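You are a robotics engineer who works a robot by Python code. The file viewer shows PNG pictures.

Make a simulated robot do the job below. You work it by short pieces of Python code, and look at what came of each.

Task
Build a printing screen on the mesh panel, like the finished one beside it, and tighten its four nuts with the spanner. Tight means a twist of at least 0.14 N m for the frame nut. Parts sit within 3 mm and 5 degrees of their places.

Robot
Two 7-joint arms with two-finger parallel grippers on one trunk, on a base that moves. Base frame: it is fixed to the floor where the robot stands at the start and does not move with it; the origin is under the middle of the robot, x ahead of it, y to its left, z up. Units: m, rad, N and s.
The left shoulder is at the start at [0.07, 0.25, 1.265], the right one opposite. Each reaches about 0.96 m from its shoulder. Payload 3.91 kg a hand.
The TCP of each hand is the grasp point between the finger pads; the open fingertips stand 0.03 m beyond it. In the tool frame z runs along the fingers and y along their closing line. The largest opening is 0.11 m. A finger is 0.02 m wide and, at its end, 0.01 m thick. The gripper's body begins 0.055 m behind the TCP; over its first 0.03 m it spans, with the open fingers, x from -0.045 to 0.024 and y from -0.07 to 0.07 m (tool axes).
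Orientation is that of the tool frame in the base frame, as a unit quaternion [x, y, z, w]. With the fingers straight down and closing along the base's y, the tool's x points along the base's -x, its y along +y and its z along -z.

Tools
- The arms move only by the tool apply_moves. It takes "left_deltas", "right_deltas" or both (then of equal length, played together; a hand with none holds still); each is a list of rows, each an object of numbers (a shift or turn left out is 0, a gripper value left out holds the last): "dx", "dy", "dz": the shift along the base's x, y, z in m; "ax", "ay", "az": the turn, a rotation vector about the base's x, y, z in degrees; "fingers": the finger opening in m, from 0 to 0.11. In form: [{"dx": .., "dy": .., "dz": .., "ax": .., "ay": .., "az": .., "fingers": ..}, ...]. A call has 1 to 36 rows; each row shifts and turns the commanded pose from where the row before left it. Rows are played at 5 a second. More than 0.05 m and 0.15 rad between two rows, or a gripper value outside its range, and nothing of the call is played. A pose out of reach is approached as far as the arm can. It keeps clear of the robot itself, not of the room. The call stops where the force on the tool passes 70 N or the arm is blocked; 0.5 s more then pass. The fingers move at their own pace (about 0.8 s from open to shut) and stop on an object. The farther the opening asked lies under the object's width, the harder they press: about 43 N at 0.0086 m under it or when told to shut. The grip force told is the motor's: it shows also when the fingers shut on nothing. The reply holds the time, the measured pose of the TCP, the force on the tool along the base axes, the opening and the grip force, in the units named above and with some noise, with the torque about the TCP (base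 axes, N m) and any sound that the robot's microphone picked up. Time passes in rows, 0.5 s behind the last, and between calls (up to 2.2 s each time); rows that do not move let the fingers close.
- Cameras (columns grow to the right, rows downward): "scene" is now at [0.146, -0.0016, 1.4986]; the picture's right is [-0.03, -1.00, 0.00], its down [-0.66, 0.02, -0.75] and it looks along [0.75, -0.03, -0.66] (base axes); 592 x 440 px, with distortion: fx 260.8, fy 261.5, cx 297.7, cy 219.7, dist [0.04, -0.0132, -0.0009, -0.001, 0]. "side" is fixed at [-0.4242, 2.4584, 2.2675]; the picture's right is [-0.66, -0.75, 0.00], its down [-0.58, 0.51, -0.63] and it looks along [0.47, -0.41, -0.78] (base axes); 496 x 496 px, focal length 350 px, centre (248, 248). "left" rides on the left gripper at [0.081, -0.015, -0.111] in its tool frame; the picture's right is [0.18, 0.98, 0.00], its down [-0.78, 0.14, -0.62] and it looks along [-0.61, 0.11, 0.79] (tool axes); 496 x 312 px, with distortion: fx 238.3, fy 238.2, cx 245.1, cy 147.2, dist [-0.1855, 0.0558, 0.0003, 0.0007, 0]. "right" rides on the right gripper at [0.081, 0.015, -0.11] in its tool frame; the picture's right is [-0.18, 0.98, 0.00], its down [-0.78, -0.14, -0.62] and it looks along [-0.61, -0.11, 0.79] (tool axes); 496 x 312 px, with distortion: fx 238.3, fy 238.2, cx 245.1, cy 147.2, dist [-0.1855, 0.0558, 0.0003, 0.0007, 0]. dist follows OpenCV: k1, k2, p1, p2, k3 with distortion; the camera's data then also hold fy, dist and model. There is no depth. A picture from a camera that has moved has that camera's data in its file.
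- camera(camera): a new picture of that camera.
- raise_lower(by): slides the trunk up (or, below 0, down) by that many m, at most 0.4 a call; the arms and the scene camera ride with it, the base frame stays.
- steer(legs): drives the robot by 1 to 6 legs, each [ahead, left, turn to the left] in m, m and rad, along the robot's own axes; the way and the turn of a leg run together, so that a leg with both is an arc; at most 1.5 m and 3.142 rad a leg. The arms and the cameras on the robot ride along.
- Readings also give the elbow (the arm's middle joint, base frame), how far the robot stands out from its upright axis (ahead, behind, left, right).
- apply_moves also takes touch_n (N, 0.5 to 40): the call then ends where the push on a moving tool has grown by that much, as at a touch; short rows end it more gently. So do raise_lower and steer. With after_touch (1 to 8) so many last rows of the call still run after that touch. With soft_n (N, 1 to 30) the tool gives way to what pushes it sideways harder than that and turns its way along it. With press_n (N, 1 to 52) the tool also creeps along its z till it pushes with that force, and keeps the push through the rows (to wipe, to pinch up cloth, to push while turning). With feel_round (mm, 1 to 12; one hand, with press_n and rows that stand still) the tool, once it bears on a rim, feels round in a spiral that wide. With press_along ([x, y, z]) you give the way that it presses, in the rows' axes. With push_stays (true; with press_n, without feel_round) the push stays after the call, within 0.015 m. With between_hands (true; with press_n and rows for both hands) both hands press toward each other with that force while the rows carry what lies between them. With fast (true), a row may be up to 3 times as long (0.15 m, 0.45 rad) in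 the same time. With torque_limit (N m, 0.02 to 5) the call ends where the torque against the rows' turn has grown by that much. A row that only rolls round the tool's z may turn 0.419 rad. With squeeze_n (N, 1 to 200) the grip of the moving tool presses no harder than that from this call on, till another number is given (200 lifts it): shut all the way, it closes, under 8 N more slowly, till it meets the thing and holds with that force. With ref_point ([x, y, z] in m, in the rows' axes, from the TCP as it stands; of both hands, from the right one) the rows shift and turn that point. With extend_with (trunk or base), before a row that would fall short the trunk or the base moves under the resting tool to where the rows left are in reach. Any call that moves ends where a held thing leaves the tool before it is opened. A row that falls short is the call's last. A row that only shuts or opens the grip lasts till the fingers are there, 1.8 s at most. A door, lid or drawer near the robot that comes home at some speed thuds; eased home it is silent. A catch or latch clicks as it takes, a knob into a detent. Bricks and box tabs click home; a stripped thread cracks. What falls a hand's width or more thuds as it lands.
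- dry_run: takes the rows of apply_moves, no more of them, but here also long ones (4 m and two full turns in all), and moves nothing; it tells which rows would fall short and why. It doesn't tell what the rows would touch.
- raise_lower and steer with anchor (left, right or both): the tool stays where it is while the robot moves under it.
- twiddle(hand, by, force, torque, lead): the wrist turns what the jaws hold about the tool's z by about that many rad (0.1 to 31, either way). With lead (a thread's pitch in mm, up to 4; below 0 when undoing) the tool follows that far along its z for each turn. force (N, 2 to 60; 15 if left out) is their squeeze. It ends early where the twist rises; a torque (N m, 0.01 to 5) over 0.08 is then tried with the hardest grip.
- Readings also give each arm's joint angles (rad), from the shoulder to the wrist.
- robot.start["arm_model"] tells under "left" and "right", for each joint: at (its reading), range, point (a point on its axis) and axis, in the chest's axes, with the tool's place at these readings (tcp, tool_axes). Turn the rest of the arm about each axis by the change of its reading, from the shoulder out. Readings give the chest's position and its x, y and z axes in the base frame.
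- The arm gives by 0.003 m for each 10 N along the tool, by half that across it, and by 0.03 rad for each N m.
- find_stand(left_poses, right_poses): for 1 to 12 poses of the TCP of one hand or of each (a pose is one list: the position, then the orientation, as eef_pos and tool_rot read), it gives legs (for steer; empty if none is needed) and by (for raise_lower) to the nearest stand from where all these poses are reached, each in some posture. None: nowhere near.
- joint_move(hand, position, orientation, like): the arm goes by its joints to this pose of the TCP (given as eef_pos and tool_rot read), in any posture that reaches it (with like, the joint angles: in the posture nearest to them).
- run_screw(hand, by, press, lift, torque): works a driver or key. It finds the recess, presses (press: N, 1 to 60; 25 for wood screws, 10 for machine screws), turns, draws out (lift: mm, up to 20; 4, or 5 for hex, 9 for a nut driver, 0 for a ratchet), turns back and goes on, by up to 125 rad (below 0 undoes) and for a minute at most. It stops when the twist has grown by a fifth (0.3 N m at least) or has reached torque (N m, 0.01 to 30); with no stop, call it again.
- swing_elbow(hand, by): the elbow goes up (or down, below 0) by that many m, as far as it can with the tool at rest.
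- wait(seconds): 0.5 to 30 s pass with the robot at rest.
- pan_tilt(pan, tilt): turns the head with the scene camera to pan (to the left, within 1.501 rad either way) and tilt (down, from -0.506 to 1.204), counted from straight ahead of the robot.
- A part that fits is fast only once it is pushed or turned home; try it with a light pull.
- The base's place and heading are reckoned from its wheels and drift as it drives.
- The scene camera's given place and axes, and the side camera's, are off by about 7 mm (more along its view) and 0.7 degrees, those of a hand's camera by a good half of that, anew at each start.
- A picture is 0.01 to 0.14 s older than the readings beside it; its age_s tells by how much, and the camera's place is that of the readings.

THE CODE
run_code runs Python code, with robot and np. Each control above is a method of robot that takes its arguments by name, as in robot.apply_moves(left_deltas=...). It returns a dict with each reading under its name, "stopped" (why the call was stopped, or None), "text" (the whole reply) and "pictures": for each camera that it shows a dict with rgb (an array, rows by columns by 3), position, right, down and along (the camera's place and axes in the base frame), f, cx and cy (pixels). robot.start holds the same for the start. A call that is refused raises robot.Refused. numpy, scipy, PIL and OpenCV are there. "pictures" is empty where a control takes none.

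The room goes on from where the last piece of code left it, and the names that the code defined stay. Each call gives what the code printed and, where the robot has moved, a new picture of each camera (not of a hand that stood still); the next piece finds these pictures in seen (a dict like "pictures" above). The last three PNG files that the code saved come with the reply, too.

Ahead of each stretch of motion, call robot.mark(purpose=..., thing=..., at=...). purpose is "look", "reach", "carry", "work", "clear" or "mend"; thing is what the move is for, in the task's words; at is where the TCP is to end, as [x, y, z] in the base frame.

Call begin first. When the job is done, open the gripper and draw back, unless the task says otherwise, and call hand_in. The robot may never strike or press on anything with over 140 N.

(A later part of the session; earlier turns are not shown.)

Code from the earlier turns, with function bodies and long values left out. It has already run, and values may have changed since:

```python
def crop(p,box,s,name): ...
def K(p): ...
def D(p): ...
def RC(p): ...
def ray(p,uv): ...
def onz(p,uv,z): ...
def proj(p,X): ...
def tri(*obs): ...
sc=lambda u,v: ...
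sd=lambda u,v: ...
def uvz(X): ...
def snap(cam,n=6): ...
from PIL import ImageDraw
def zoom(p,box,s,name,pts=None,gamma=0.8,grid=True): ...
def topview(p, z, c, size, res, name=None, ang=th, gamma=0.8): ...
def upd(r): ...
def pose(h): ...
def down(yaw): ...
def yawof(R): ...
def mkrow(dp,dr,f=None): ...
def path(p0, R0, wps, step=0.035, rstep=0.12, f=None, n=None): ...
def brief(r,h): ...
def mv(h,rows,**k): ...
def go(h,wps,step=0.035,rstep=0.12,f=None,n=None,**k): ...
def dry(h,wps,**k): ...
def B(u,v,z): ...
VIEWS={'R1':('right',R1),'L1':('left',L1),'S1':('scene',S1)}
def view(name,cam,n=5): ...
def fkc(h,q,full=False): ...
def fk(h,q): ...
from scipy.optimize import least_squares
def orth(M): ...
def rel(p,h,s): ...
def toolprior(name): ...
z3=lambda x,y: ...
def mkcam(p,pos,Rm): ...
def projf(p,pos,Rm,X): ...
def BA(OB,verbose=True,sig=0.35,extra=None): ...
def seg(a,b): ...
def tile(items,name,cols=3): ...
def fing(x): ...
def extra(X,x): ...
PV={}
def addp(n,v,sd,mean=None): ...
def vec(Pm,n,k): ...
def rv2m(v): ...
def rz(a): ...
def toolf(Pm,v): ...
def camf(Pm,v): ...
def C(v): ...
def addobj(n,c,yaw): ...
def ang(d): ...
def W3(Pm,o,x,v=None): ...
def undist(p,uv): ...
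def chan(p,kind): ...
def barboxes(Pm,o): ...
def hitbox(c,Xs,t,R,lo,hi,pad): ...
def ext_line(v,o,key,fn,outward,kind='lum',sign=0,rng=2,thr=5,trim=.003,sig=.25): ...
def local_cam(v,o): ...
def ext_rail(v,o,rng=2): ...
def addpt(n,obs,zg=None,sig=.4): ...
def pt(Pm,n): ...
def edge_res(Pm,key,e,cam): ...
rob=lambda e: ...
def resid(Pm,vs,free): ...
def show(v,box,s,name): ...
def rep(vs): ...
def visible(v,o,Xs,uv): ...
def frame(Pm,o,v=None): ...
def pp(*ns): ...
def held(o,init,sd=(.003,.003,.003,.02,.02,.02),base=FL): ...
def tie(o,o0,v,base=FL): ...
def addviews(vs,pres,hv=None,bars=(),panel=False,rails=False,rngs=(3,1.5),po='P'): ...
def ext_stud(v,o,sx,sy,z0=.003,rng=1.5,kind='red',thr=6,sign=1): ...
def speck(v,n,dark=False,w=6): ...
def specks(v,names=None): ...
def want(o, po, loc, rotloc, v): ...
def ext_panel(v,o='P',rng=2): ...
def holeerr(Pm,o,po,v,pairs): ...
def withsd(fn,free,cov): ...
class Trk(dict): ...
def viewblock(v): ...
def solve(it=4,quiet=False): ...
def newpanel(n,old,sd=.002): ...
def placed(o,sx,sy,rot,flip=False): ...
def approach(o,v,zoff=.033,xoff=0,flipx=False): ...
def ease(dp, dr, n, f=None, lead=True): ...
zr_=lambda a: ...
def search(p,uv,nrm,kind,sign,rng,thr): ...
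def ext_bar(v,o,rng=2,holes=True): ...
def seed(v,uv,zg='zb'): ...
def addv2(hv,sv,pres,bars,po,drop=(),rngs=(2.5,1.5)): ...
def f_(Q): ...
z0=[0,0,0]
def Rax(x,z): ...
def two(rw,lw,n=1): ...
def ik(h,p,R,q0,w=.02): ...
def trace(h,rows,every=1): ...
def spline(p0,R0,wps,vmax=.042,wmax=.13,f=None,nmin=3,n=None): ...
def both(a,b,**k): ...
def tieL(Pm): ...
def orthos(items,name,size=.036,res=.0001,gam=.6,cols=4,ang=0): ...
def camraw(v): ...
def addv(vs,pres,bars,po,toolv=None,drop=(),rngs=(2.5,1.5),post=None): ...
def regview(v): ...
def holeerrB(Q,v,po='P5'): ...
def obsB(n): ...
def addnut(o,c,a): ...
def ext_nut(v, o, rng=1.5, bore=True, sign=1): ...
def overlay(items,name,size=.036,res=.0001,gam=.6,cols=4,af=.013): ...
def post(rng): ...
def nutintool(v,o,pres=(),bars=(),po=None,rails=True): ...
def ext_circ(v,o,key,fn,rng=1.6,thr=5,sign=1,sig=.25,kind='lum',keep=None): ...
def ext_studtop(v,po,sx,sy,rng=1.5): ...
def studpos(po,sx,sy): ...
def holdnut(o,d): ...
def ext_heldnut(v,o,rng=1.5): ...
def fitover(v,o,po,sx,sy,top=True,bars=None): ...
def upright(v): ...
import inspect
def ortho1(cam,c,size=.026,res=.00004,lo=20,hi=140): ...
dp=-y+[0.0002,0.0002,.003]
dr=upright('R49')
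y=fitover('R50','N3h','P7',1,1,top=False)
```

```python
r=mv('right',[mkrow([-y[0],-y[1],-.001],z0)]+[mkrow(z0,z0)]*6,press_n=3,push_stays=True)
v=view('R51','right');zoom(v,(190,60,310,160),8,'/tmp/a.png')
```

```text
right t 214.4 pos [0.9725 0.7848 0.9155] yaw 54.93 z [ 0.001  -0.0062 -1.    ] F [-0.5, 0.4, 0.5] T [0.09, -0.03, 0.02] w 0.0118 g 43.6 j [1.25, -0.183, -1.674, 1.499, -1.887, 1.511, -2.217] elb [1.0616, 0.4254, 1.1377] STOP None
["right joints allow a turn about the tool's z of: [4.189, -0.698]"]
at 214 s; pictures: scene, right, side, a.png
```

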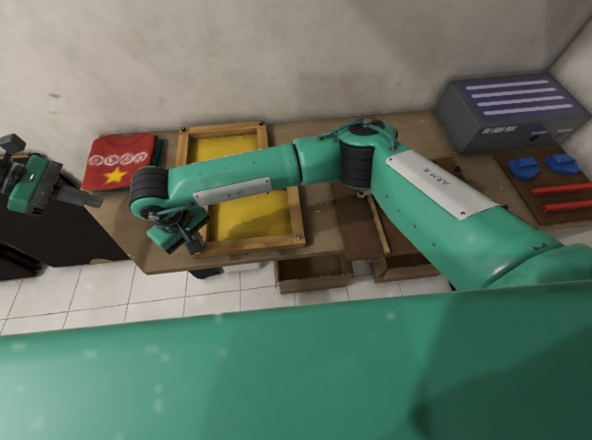

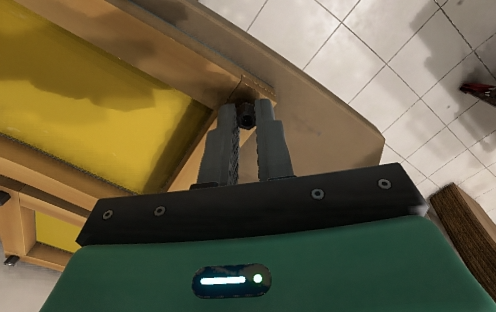

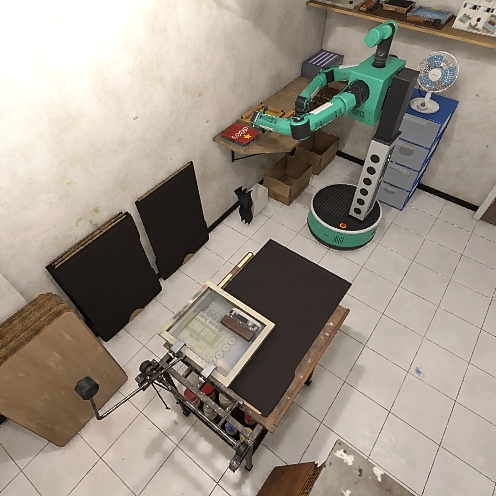

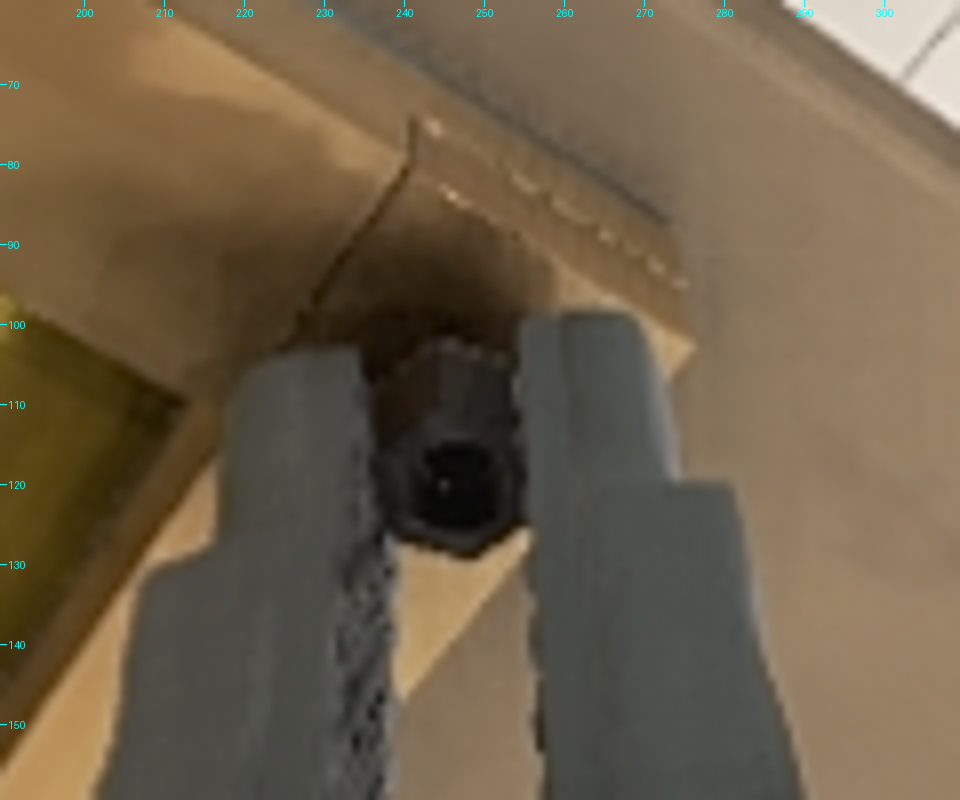

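```python
robot.mark(purpose='work',thing='frame nut',at=[float(x) for x in studpos('P7',1,1)+[0,0,.023]])
r=mv('right',[mkrow(z0,[0,0,-22.5])]*8,press_n=3,torque_limit=.1)
print(r['text'])
v=view('R52','right');zoom(v,(190,60,310,160),8,'/tmp/a.png')
```

```text
right t 216.8 pos [0.9719 0.7846 0.913 ] yaw -125.23 z [ 0.0026  0.0081 -1.    ] F [0.0, -0.1, 3.5] T [0.01, 0.01, 0.03] w 0.0118 g 43.0 j [0.963, -0.185, -1.405, 1.503, -2.203, 1.763, 0.787] elb [1.0161, 0.4197, 1.0405] STOP None
["right joints allow a turn about the tool's z of: [1.571, -3.84]"]
time: 216.8
left_eef_pos: [1.0243, 1.0177, 0.9854]
left_tool_rot: [0.713, -0.59, 0.293, 0.241]
left_contact_force: [0.1, 0.7, -0.2]
left_torque: [-0.01, 0.01, 0.01]
left_width: 0.0
left_grip_force: 33.2
left_joint angles: [1.169, 1.401, -1.47, 1.669, 2.292, -1.162, 1.567]
left_elbow: [0.6407, 1.1634, 1.2323]
right_eef_pos: [0.9719, 0.7846, 0.913]
right_tool_rot: [0.888, 0.46, 0.003, -0.003]
right_contact_force: [0.0, -0.1, 3.5]
right_torque: [0.01, 0.01, 0.03]
right_width: 0.0118
right_grip_force: 43.0
right_joint angles: [0.963, -0.185, -1.405, 1.503, -2.203, 1.763, 0.787]
right_elbow: [1.0161, 0.4197, 1.0405]
right joints allow a turn about the tool's z of: [1.571, -3.84]
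trunk travel left (down, up): [-0.699, 0.241]
robot x, y, heading: [0.6065, 0.5044, 0.177]
stands out: [0.558, 0.29, 0.709, 0.316]
chest position: [0.6069, 0.5081, 1.2631]
chest axes: [[0.9848, 0.1737, -0.003], [-0.1738, 0.9848, -0.0026], [0.0025, 0.0031, 1.0]]
head pan, tilt: [-0.099, 1.03]
at 217 s; pictures: scene, right, side, a.png
```

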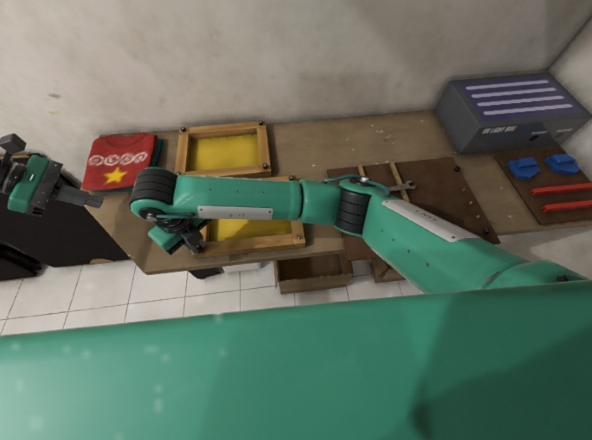

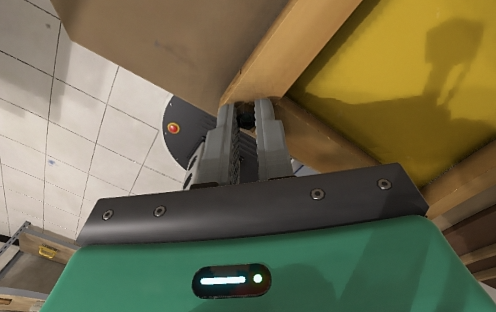

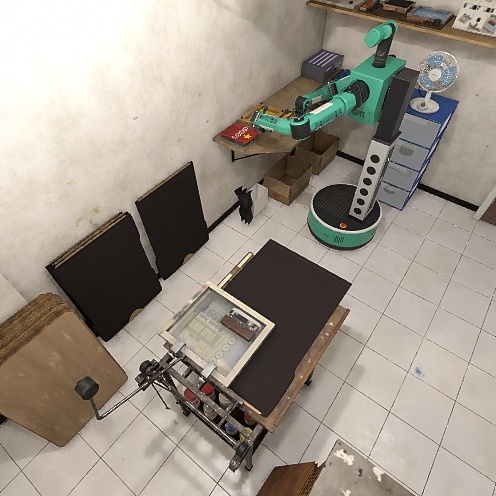

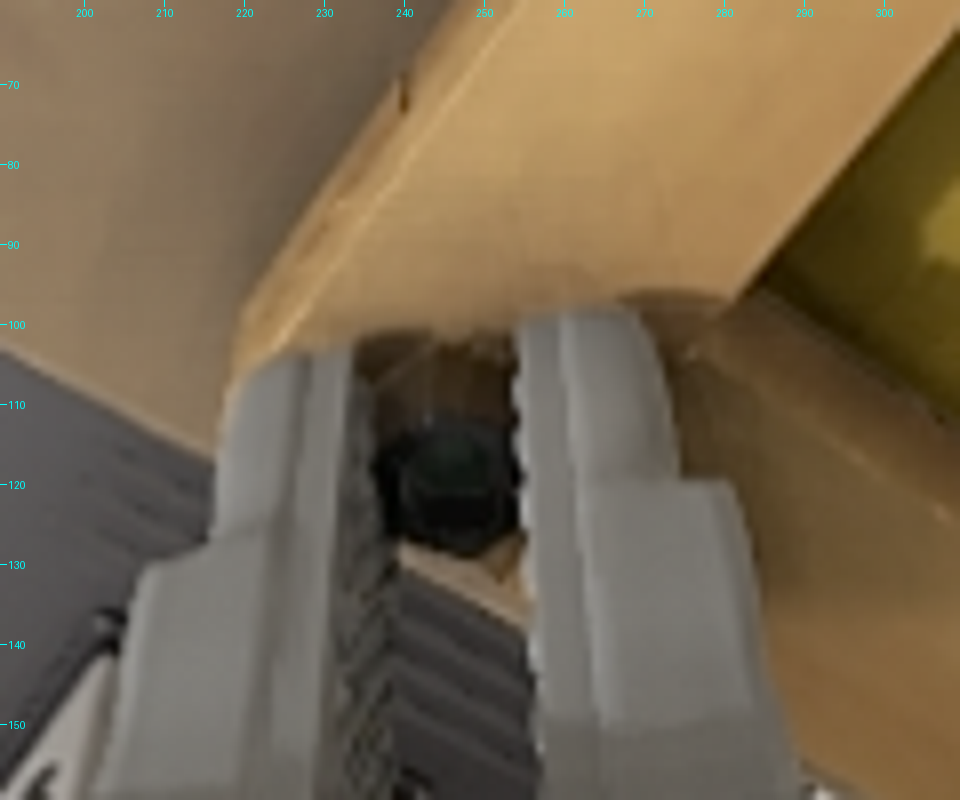

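```python
def backstroke(dp=z0,deg=180,close=None):
    n=int(np.ceil(deg/23.5))
    rows=[mkrow(z0,z0,.0225)]+[mkrow(np.array(dp)/n,[0,0,deg/n],.0225)]*n
    if close is not None: rows+=[mkrow(z0,z0),mkrow(z0,z0,close)]
    return mv('right',rows)
def stroke(deg=180,tl=.1):
    n=int(np.ceil(deg/23.5))
    return mv('right',[mkrow([0,0,-.00125*deg/360/n],[0,0,-deg/n])]*n,torque_limit=tl)
backstroke([0,0,.0003])
v=view('R53','right');zoom(v,(190,60,310,160),8,'/tmp/a.png')
def nutortho(v,dz,name,size=.03,lo=5,hi=130):
    cam=C(v) if f'v{v}_0' in PV else camraw(v)
    t,R=toolf(PV,v) if f'v{v}_0' in PV else (pose('right')[0],pose('right')[1].as_matrix())
    c=t+R[:,2]*dz
    im=ortho1(cam,c,size,.00005,lo,hi);d=ImageDraw.Draw(im);m=im.width/2;d.line([m-8,m,m+8,m],fill='red');d.line([m,m-8,m,m+8],fill='red');im.save(name);return c
print(nutortho('R53',.021,'/tmp/b.png'))
```

```text
right t 219.4 pos [0.9731 0.7844 0.9129] yaw 55.03 z [-0.0052 -0.0072 -1.    ] F [0.1, 0.0, 0.4] T [-0.02, 0.02, 0.03] w 0.0229 g 0.0 j [1.288, -0.188, -1.721, 1.491, -1.841, 1.459, -2.213] elb [1.0641, 0.4319, 1.1507] STOP None
["right joints allow a turn about the tool's z of: [4.712, -0.698]"]
[0.973  0.7842 0.8919]
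at 219 s; pictures: scene, right, side, a.png, b.png
```

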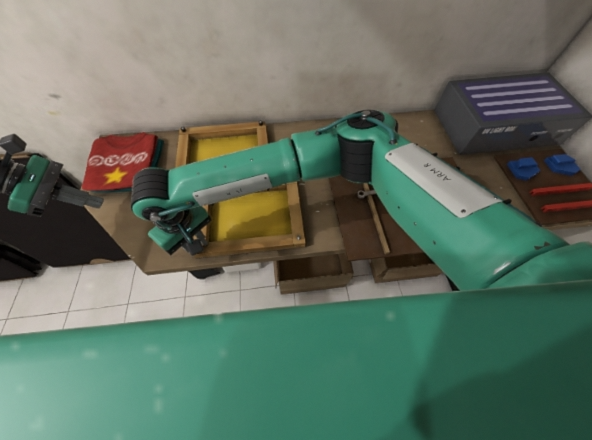

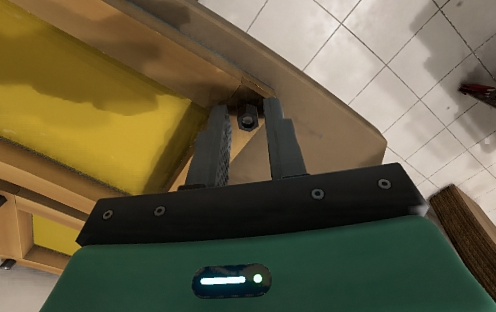

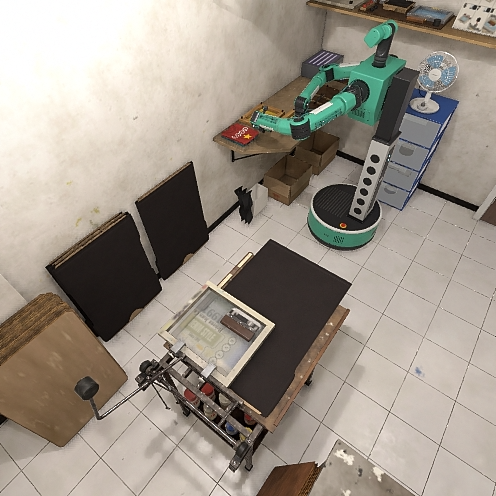

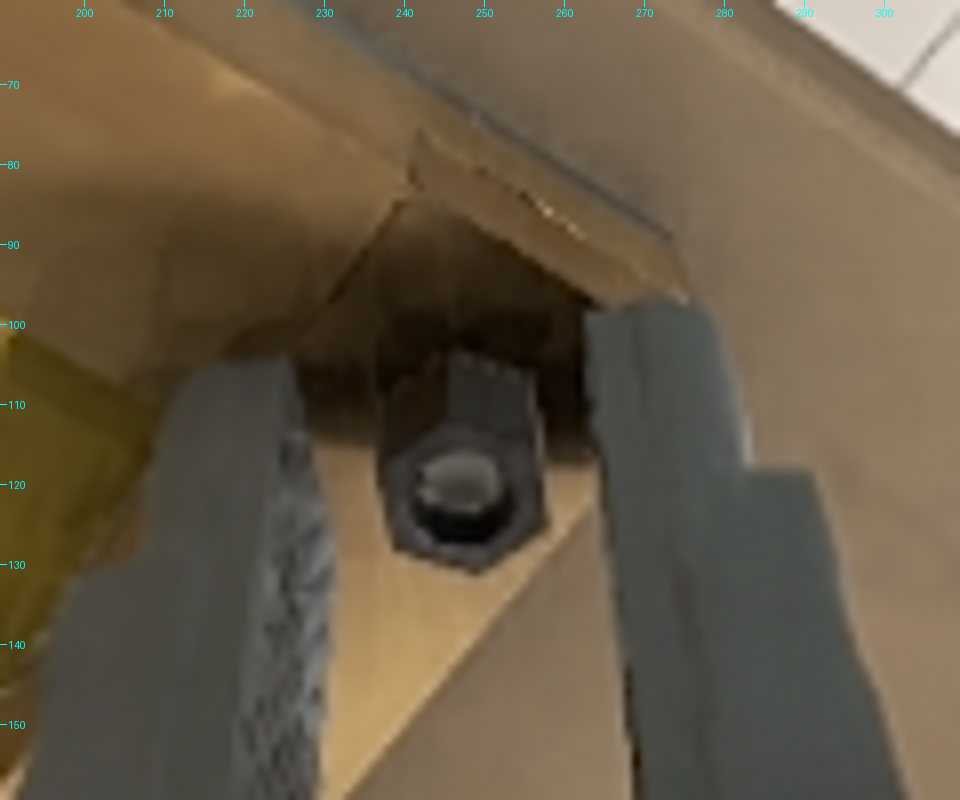

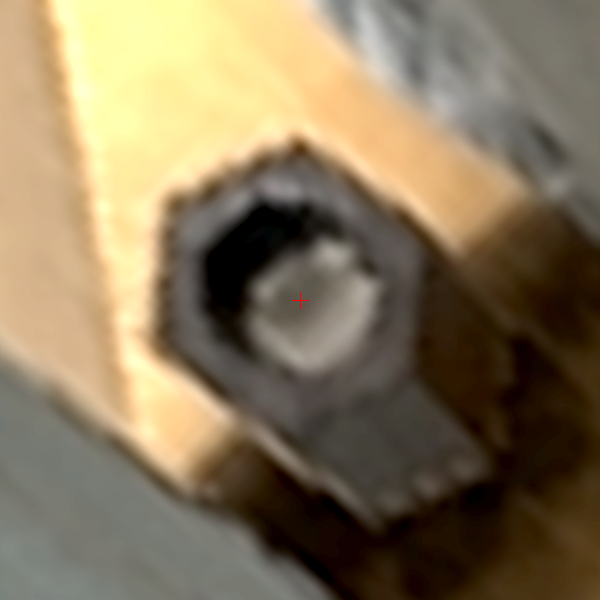

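```python
mv('right',[mkrow([.0004,.0002,0],z0,.008)])
for k in range(5):
    r=stroke()
    if r['stopped']: break
    if k<4: backstroke([0,0,.0004],close=.008)
v=view('R54','right');zoom(v,(190,60,310,160),8,'/tmp/a.png')
```

```text
right t 220.4 pos [0.9731 0.7846 0.9129] yaw 55.18 z [-0.0052 -0.0073 -1.    ] F [1.1, -0.8, 0.0] T [0.02, 0.02, 0.01] w 0.0123 g 21.0 j [1.288, -0.19, -1.721, 1.489, -1.838, 1.461, -2.217] elb [1.0641, 0.4319, 1.1507] STOP None
["right joints allow a turn about the tool's z of: [4.712, -0.698]"]
right t 222.6 pos [0.9732 0.785  0.9111] yaw -124.97 z [-0.0036  0.0026 -1.    ] F [0.0, 1.2, -0.2] T [0.03, -0.05, 0.01] w 0.0123 g 21.0 j [0.983, -0.182, -1.429, 1.496, -2.178, 1.738, 0.792] elb [1.0202, 0.4162, 1.0497] STOP None
["right joints allow a turn about the tool's z of: [1.745, -3.84]"]
right t 226.1 pos [0.9728 0.7857 0.912 ] yaw 55.18 z [-0.0034 -0.0108 -0.9999] F [0.0, -0.8, -0.2] T [0.03, -0.04, 0.01] w 0.0123 g 21.4 j [1.306, -0.195, -1.738, 1.485, -1.82, 1.445, -2.21] elb [1.0648, 0.4303, 1.1594] STOP None
["right joints allow a turn about the tool's z of: [5.061, -0.698]"]
right t 228.2 pos [0.9738 0.7854 0.9112] yaw -124.97 z [-0.0028  0.0053 -1.    ] F [-0.8, 0.3, 0.2] T [0.05, -0.02, 0.02] w 0.0123 g 21.3 j [1.007, -0.18, -1.452, 1.496, -2.15, 1.719, 0.808] elb [1.0292, 0.4155, 1.058] STOP None
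["right joints allow a turn about the tool's z of: [1.92, -3.84]"]
right t 231.3 pos [0.9712 0.7852 0.913 ] yaw 55.03 z [ 0.001  -0.0062 -1.    ] F [-0.1, -0.6, -0.4] T [0.04, -0.04, 0.02] w 0.0123 g 23.2 j [1.309, -0.194, -1.742, 1.492, -1.82, 1.438, -2.201] elb [1.0679, 0.4312, 1.1588] STOP None
["right joints allow a turn about the tool's z of: [5.061, -0.698]"]
right t 233.4 pos [0.9724 0.784  0.9107] yaw -124.97 z [ 0.0008  0.0027 -1.    ] F [0.8, 0.3, -0.2] T [0.05, -0.05, 0.02] w 0.0123 g 22.7 j [1.005, -0.18, -1.456, 1.496, -2.154, 1.717, 0.808] elb [1.0264, 0.4178, 1.0588] STOP None
["right joints allow a turn about the tool's z of: [1.92, -3.84]"]
right t 236.8 pos [0.9723 0.7868 0.9124] yaw 55.28 z [-0.0025 -0.0081 -1.    ] F [-0.1, -0.5, 0.3] T [0.07, -0.01, 0.0] w 0.0123 g 21.4 j [1.318, -0.199, -1.749, 1.484, -1.806, 1.433, -2.21] elb [1.0683, 0.4316, 1.1639] STOP None
["right joints allow a turn about the tool's z of: [5.061, -0.698]"]
right t 238.8 pos [0.9705 0.785  0.9119] yaw -124.97 z [-0.0001  0.0045 -1.    ] F [-0.1, 0.3, 2.3] T [-0.01, -0.02, 0.01] w 0.0123 g 21.2 j [1.012, -0.18, -1.461, 1.496, -2.143, 1.712, 0.817] elb [1.0278, 0.4166, 1.0593] STOP None
["right joints allow a turn about the tool's z of: [1.92, -3.84]"]
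right t 242.1 pos [0.9737 0.7851 0.9122] yaw 55.03 z [-0.0008 -0.0072 -1.    ] F [-1.3, -0.5, 0.0] T [0.02, 0.0, 0.0] w 0.0123 g 23.5 j [1.323, -0.195, -1.751, 1.489, -1.805, 1.428, -2.203] elb [1.0711, 0.431, 1.1627] STOP None
["right joints allow a turn about the tool's z of: [5.236, -0.698]"]
right t 244.1 pos [0.9743 0.7846 0.9114] yaw -125.08 z [-0.0036  0.0026 -1.    ] F [1.7, -0.2, 0.8] T [0.0, -0.03, -0.01] w 0.0123 g 23.5 j [1.031, -0.178, -1.471, 1.496, -2.122, 1.703, 0.82] elb [1.0334, 0.4184, 1.0659] STOP None
["right joints allow a turn about the tool's z of: [1.92, -3.84]"]
at 244 s; pictures: scene, right, side, a.png
```

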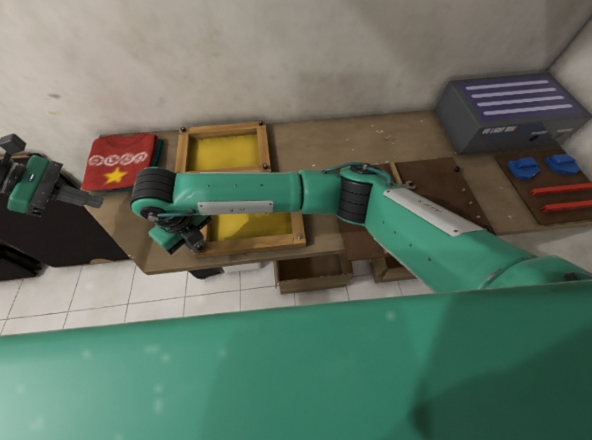

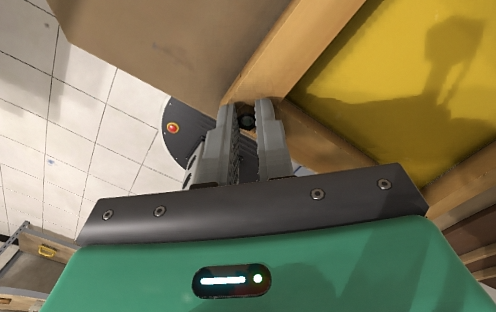

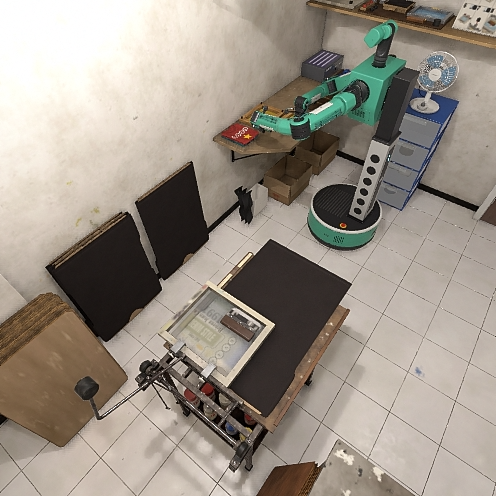

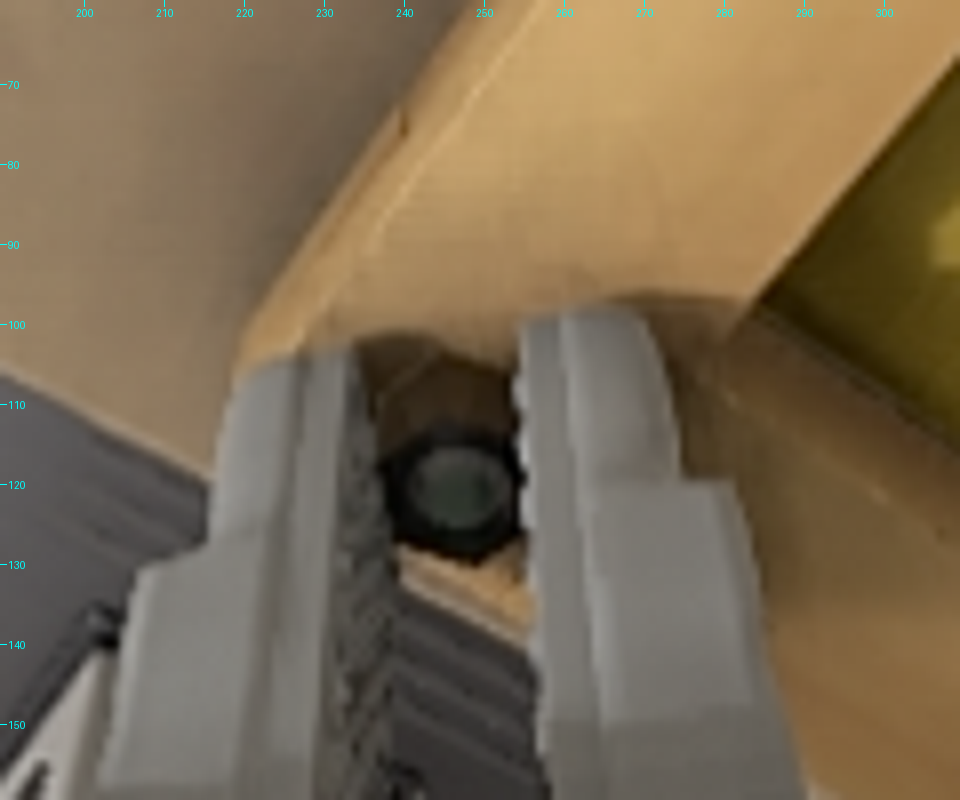

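```python
backstroke([-.0004,0,.0003])
v=view('R55','right',n=12)
f=tile([(VIEWS[n][1],(226,92,268,140),10) for n in('R45','R53','R55')],'/tmp/a.png')
```

```text
right t 246.6 pos [0.9724 0.7855 0.912 ] yaw 55.03 z [ 0.0018 -0.0035 -1.    ] F [0.3, -0.2, 0.8] T [0.0, 0.0, 0.0] w 0.0222 g 0.0 j [1.316, -0.194, -1.751, 1.496, -1.815, 1.428, -2.199] elb [1.0708, 0.4312, 1.1633] STOP None
["right joints allow a turn about the tool's z of: [5.236, -0.698]"]
at 247 s; pictures: scene, right, side, t.png, a.png
```

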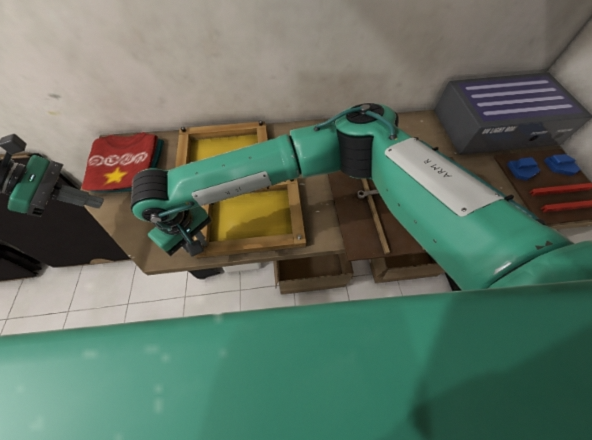

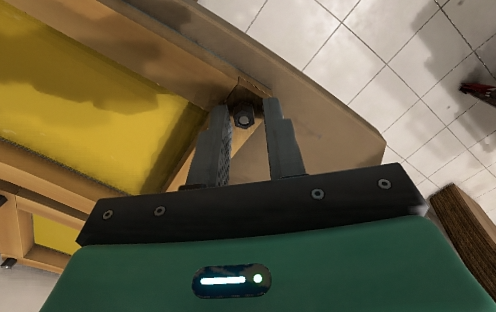

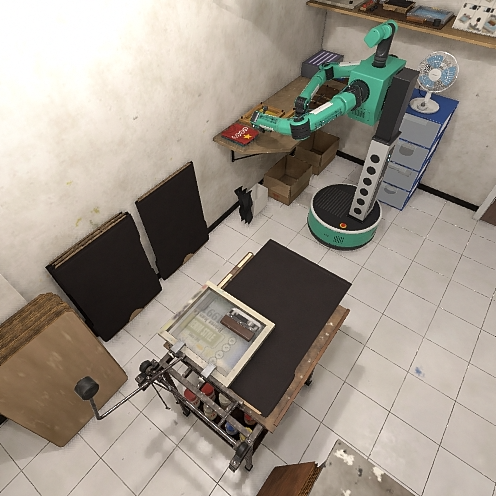

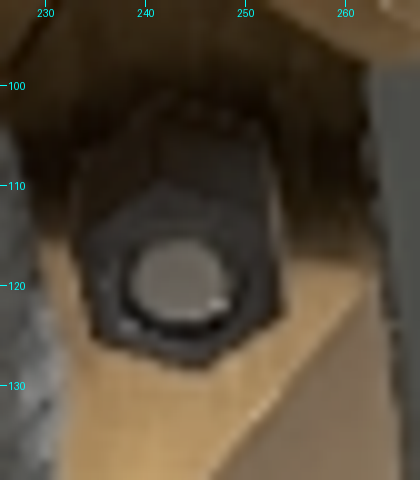

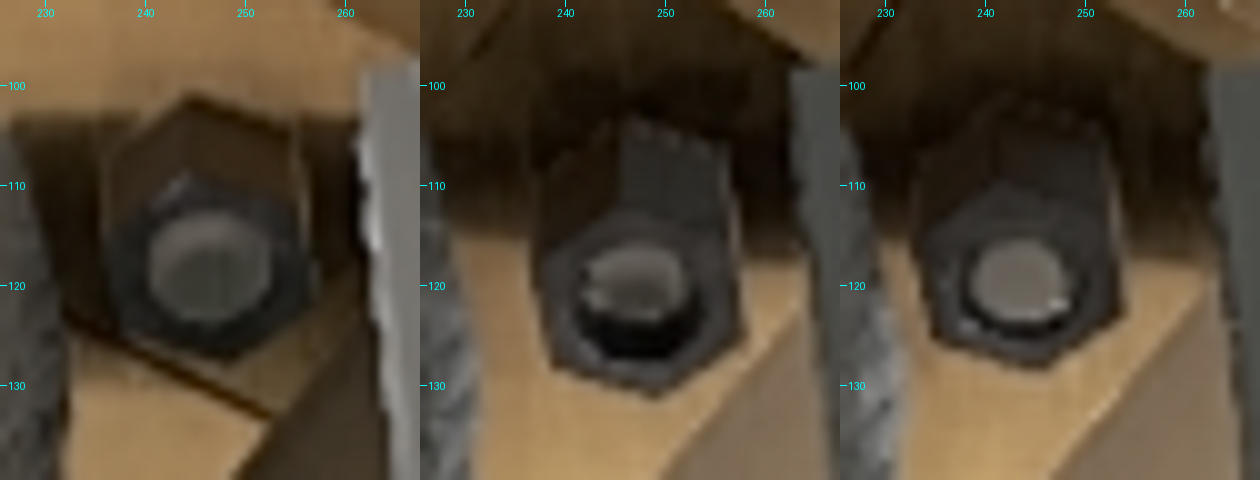

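```python
p,R=pose('right');ty=R.as_matrix()[:,1]
mv('right',[mkrow(-.001*ty*[1,1,0],z0,.009)])
r=stroke(tl=.07)
if not r['stopped']:
    backstroke([0,0,.0003],deg=120)
    r=upd(robot.twiddle(hand='right',by=4.0,force=12,torque=.05,lead=1.25));brief(r,'right')
v=view('R56','right',n=12)
f=tile([(VIEWS[n][1],(226,92,268,140),10) for n in('R45','R55','R56')],'/tmp/a.png')
```

```text
right t 247.7 pos [0.9723 0.7835 0.9126] yaw 55.03 z [ 0.0001 -0.0045 -1.    ] F [-0.2, -0.1, 0.4] T [0.04, 0.02, -0.01] w 0.0122 g 16.1 j [1.316, -0.192, -1.751, 1.497, -1.815, 1.429, -2.197] elb [1.0708, 0.4312, 1.1633] STOP None
["right joints allow a turn about the tool's z of: [5.236, -0.698]"]
right t 250.2 pos [0.973  0.7841 0.9109] yaw -125.23 z [ 0.0036  0.0018 -1.    ] F [1.5, -0.7, 1.3] T [0.01, 0.01, -0.01] w 0.0122 g 16.3 j [1.025, -0.178, -1.473, 1.497, -2.135, 1.705, 0.827] elb [1.0316, 0.4168, 1.0618] STOP None
["right joints allow a turn about the tool's z of: [2.094, -3.84]"]
right t 252.3 pos [0.9729 0.7859 0.9107] yaw -4.70 z [-0.0042 -0.0058 -1.    ] F [-0.6, -0.4, 0.0] T [-0.02, 0.01, 0.02] w 0.0224 g 0.1 j [1.243, -0.185, -1.688, 1.484, -1.883, 1.494, -1.183] elb [1.0622, 0.4224, 1.1382] STOP None
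["right joints allow a turn about the tool's z of: [4.189, -1.745]"]
right t 266.2 pos [0.9733 0.7863 0.909 ] yaw -133.48 z [-0.0094 -0.0084 -0.9999] F [-0.4, 0.3, 0.0] T [0.02, 0.03, -0.02] w 0.0216 g 0.1 j [1.077, -0.18, -1.525, 1.48, -2.059, 1.655, 0.99] elb [1.0415, 0.4203, 1.0815] STOP the twist at the wrist rose to the torque asked for
['fingers rolled: 3.089', 'strokes: 3', 'stopped: the twist at the wrist rose to the torque asked for']
at 266 s; pictures: scene, right, side, t.png, a.png
```

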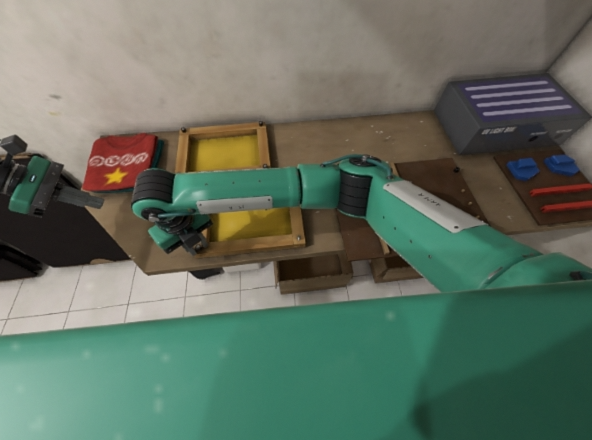

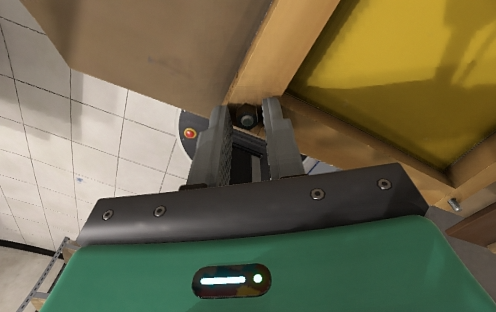

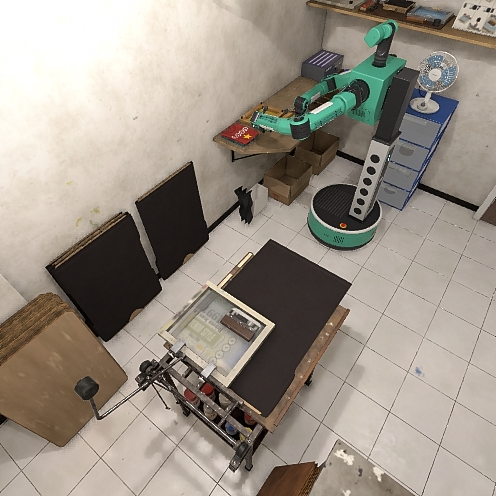

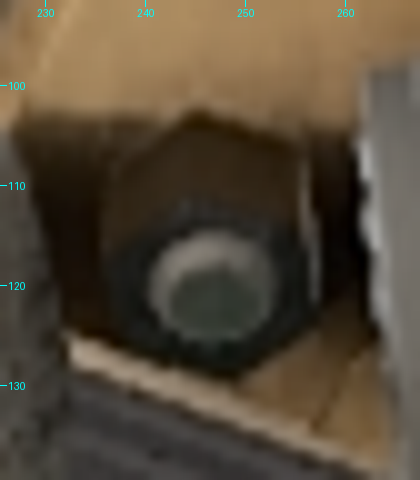

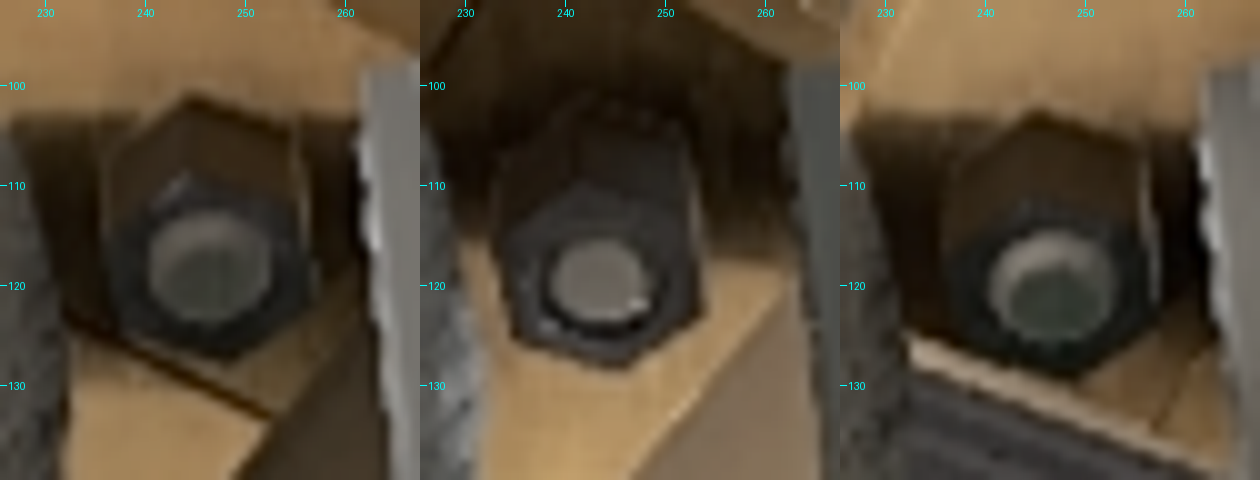

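```python
NA={(-1,-1):-127.3,(1,1):-133.5}
p,R=pose('right')
N4=frame(PV,'N4')[0]
for yw in(-50,-110):
    tg=N4+[0,0,.022+.07]
    rv=(down(yw)*R.inv()).as_rotvec();print(np.degrees(rv))
    rows=spline(p,R,[(p+[0,0,.03],[0,0,0]),(p+[.015,-.07,.07],rv*.1),(tg+[-0.01,.08,.025],rv*.9),(tg,rv)],f=None)
    print(len(rows));trace('right',rows,4)
```

```text
[ 0.7876 -0.0906 83.4813]
21
right 0 [ 1.1  -0.19 -1.5   1.48 -2.04  1.68  0.99] err 0.000 elbow [1.1  0.22 1.09]
right 4 [ 1.17  0.13 -1.44  1.87 -1.93  1.76  0.78] err 0.000 elbow [1.12 0.09 1.11]
right 8 [ 1.18  0.55 -1.43  2.16 -1.88  1.7   0.35] err 0.000 elbow [ 1.08 -0.07  1.13]
right 12 [ 1.18  1.03 -1.42  2.3  -1.84  1.57 -0.28] err 0.000 elbow [ 0.96 -0.21  1.18]
right 16 [ 1.17  1.44 -1.41  2.23 -1.76  1.41 -1.05] err 0.000 elbow [ 0.82 -0.27  1.24]
right 20 [ 1.12  1.63 -1.46  2.01 -1.7   1.26 -1.69] err 0.000 elbow [ 0.75 -0.27  1.27]
[ 0.586  -0.4347 23.4822]
21
right 0 [ 1.1  -0.19 -1.5   1.48 -2.04  1.68  0.99] err 0.000 elbow [1.1  0.22 1.09]
right 4 [ 1.15  0.13 -1.42  1.87 -1.94  1.78  0.96] err 0.000 elbow [1.12 0.09 1.1 ]
right 8 [ 1.13  0.54 -1.38  2.16 -1.9   1.74  0.76] err 0.000 elbow [ 1.07 -0.07  1.12]
right 12 [ 1.1   1.02 -1.33  2.3  -1.85  1.61  0.35] err 0.000 elbow [ 0.95 -0.21  1.17]
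right 16 [ 1.07  1.44 -1.31  2.23 -1.77  1.43 -0.18] err 0.000 elbow [ 0.81 -0.27  1.24]
right 20 [ 1.02  1.63 -1.36  2.01 -1.69  1.25 -0.64] err 0.000 elbow [ 0.75 -0.27  1.27]
at 266 s; pictures: none, as the robot has not moved
```

```python
sd=snap('side',8);zoom(sd,(340,10,480,150),7,'/tmp/a.png')
s0=robot.start['pictures']['scene'];zoom(s0,(0,0,592,440),2,'/tmp/b.png')
print(s0['position'],s0['along']);zoom(VIEWS['S1'][1],(0,0,592,440),2,'/tmp/c.png');print(VIEWS['S1'][1]['position'],VIEWS['S1'][1]['along'])
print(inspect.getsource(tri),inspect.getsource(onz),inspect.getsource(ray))
```

```text
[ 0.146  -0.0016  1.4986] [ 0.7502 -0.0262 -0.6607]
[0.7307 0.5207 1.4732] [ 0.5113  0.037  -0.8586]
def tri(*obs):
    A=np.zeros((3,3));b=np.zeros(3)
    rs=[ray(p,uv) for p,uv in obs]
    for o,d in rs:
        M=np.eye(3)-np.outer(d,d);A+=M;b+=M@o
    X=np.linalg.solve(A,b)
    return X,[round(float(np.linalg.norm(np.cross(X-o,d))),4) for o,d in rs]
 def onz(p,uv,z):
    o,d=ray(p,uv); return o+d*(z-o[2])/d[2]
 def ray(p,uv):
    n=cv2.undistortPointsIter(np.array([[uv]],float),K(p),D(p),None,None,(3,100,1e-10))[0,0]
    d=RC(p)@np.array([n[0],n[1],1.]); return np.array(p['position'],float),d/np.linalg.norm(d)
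at 266 s; pictures: a.png, b.png, c.png
```

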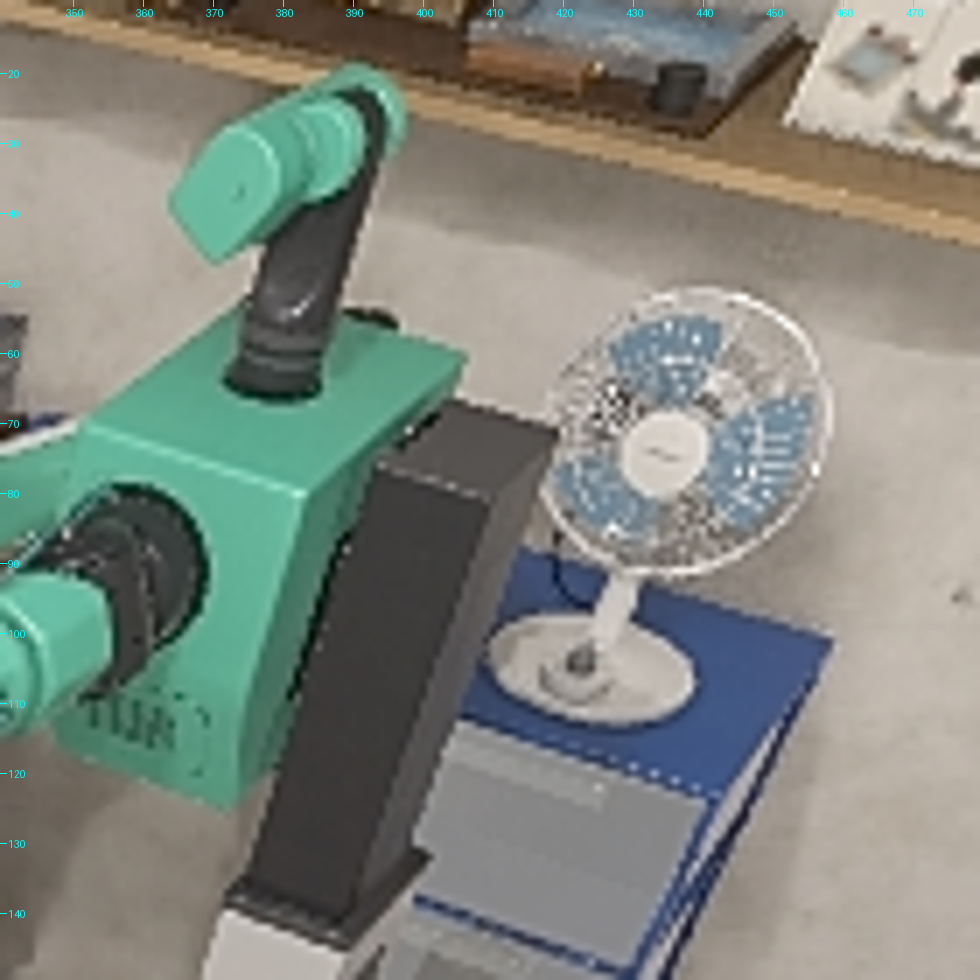

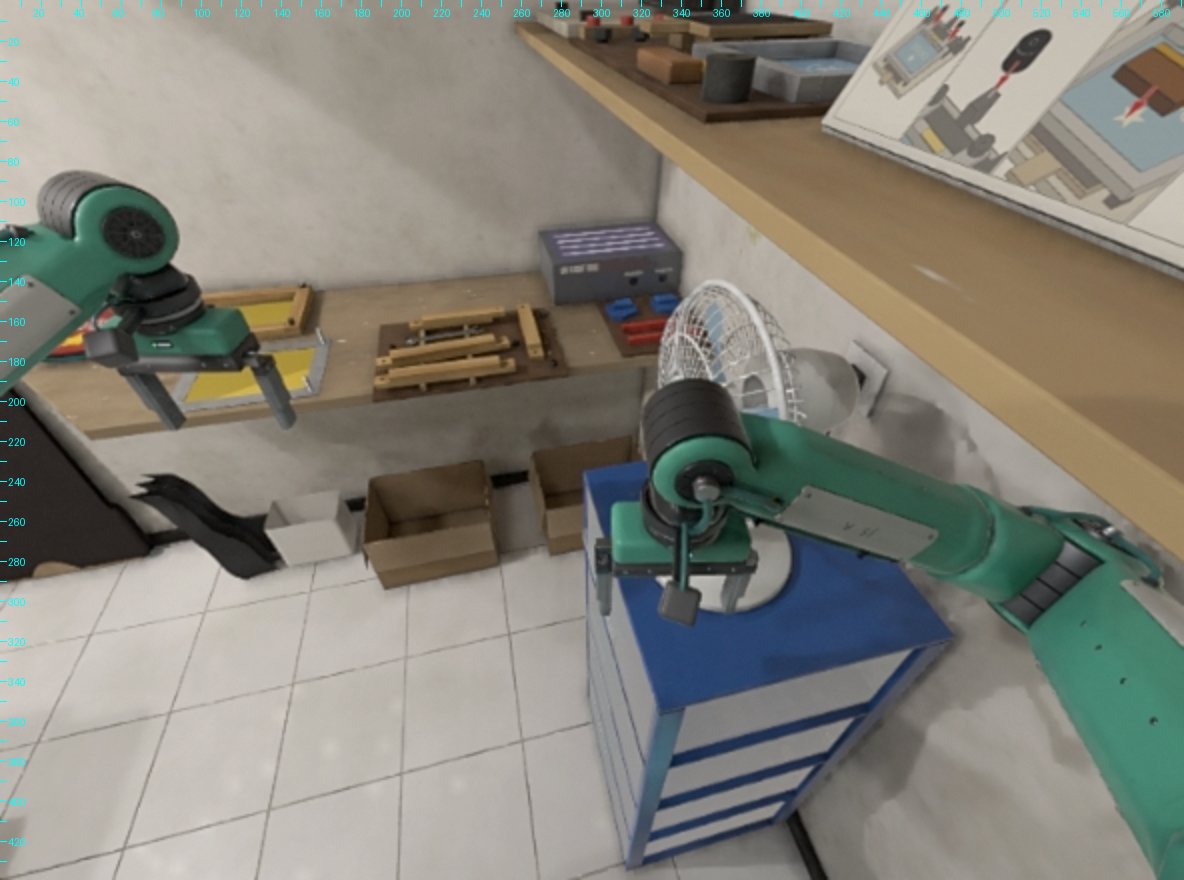

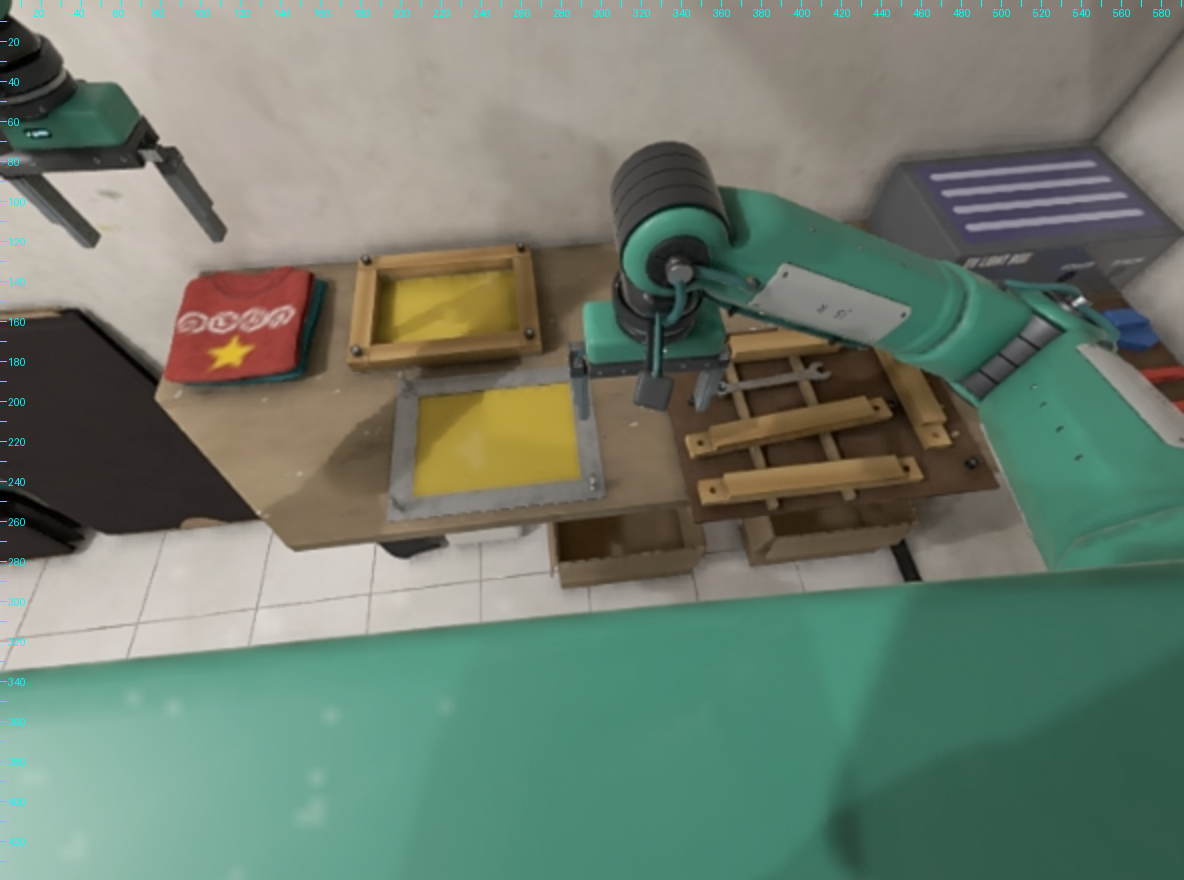

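```python
f1=zoom(s0,(310,125,440,245),8,'/tmp/a.png')
sp_=np.array([(700,288),(640,300),(580,360),(545,440),(560,510),(620,568),(680,575),(760,545),(820,475),(832,410),(800,335),(755,298)])/7-.5+[340,10]
sc_=np.array([(712,284),(738,293),(760,320),(777,360),(786,400),(688,295),(670,325)])/2-.5
def ring(x):
    a=np.linspace(0,2*np.pi,720);n=np.array([np.cos(x[3]),np.sin(x[3]),0]);t=np.cross([0,0,1],n);return x[:3]+x[4]*(np.outer(np.cos(a),t)+np.outer(np.sin(a),[0,0,1]))
def rs(x):
    X=ring(x);return np.r_[[np.linalg.norm(proj(sd,X)-q,axis=1).min() for q in sp_],[np.linalg.norm(proj(s0,X)-q,axis=1).min() for q in sc_]]
o=least_squares(rs,np.r_[B(.55,-.25,1.15),np.radians(101),.13]);print(uvz(o.x[:3]),np.degrees(o.x[3])-11,o.x[4],np.abs(o.fun).max())
X=np.array([uvz(x) for x in ring(o.x)]);print(X[X[:,0].argmax()],X.min(0),X.max(0))
zoom(s0,(310,125,440,245),8,'/tmp/a.png',pts=proj(s0,ring(o.x)[::20]))
```

```text
[ 0.5306 -0.2467  1.1572] 93.41624048565855 0.1326134879438819 1.4533732085043498
[ 0.663  -0.2388  1.1578] [ 0.3982 -0.2546  1.0246] [ 0.663  -0.2388  1.2898]
at 266 s; pictures: a.png
```

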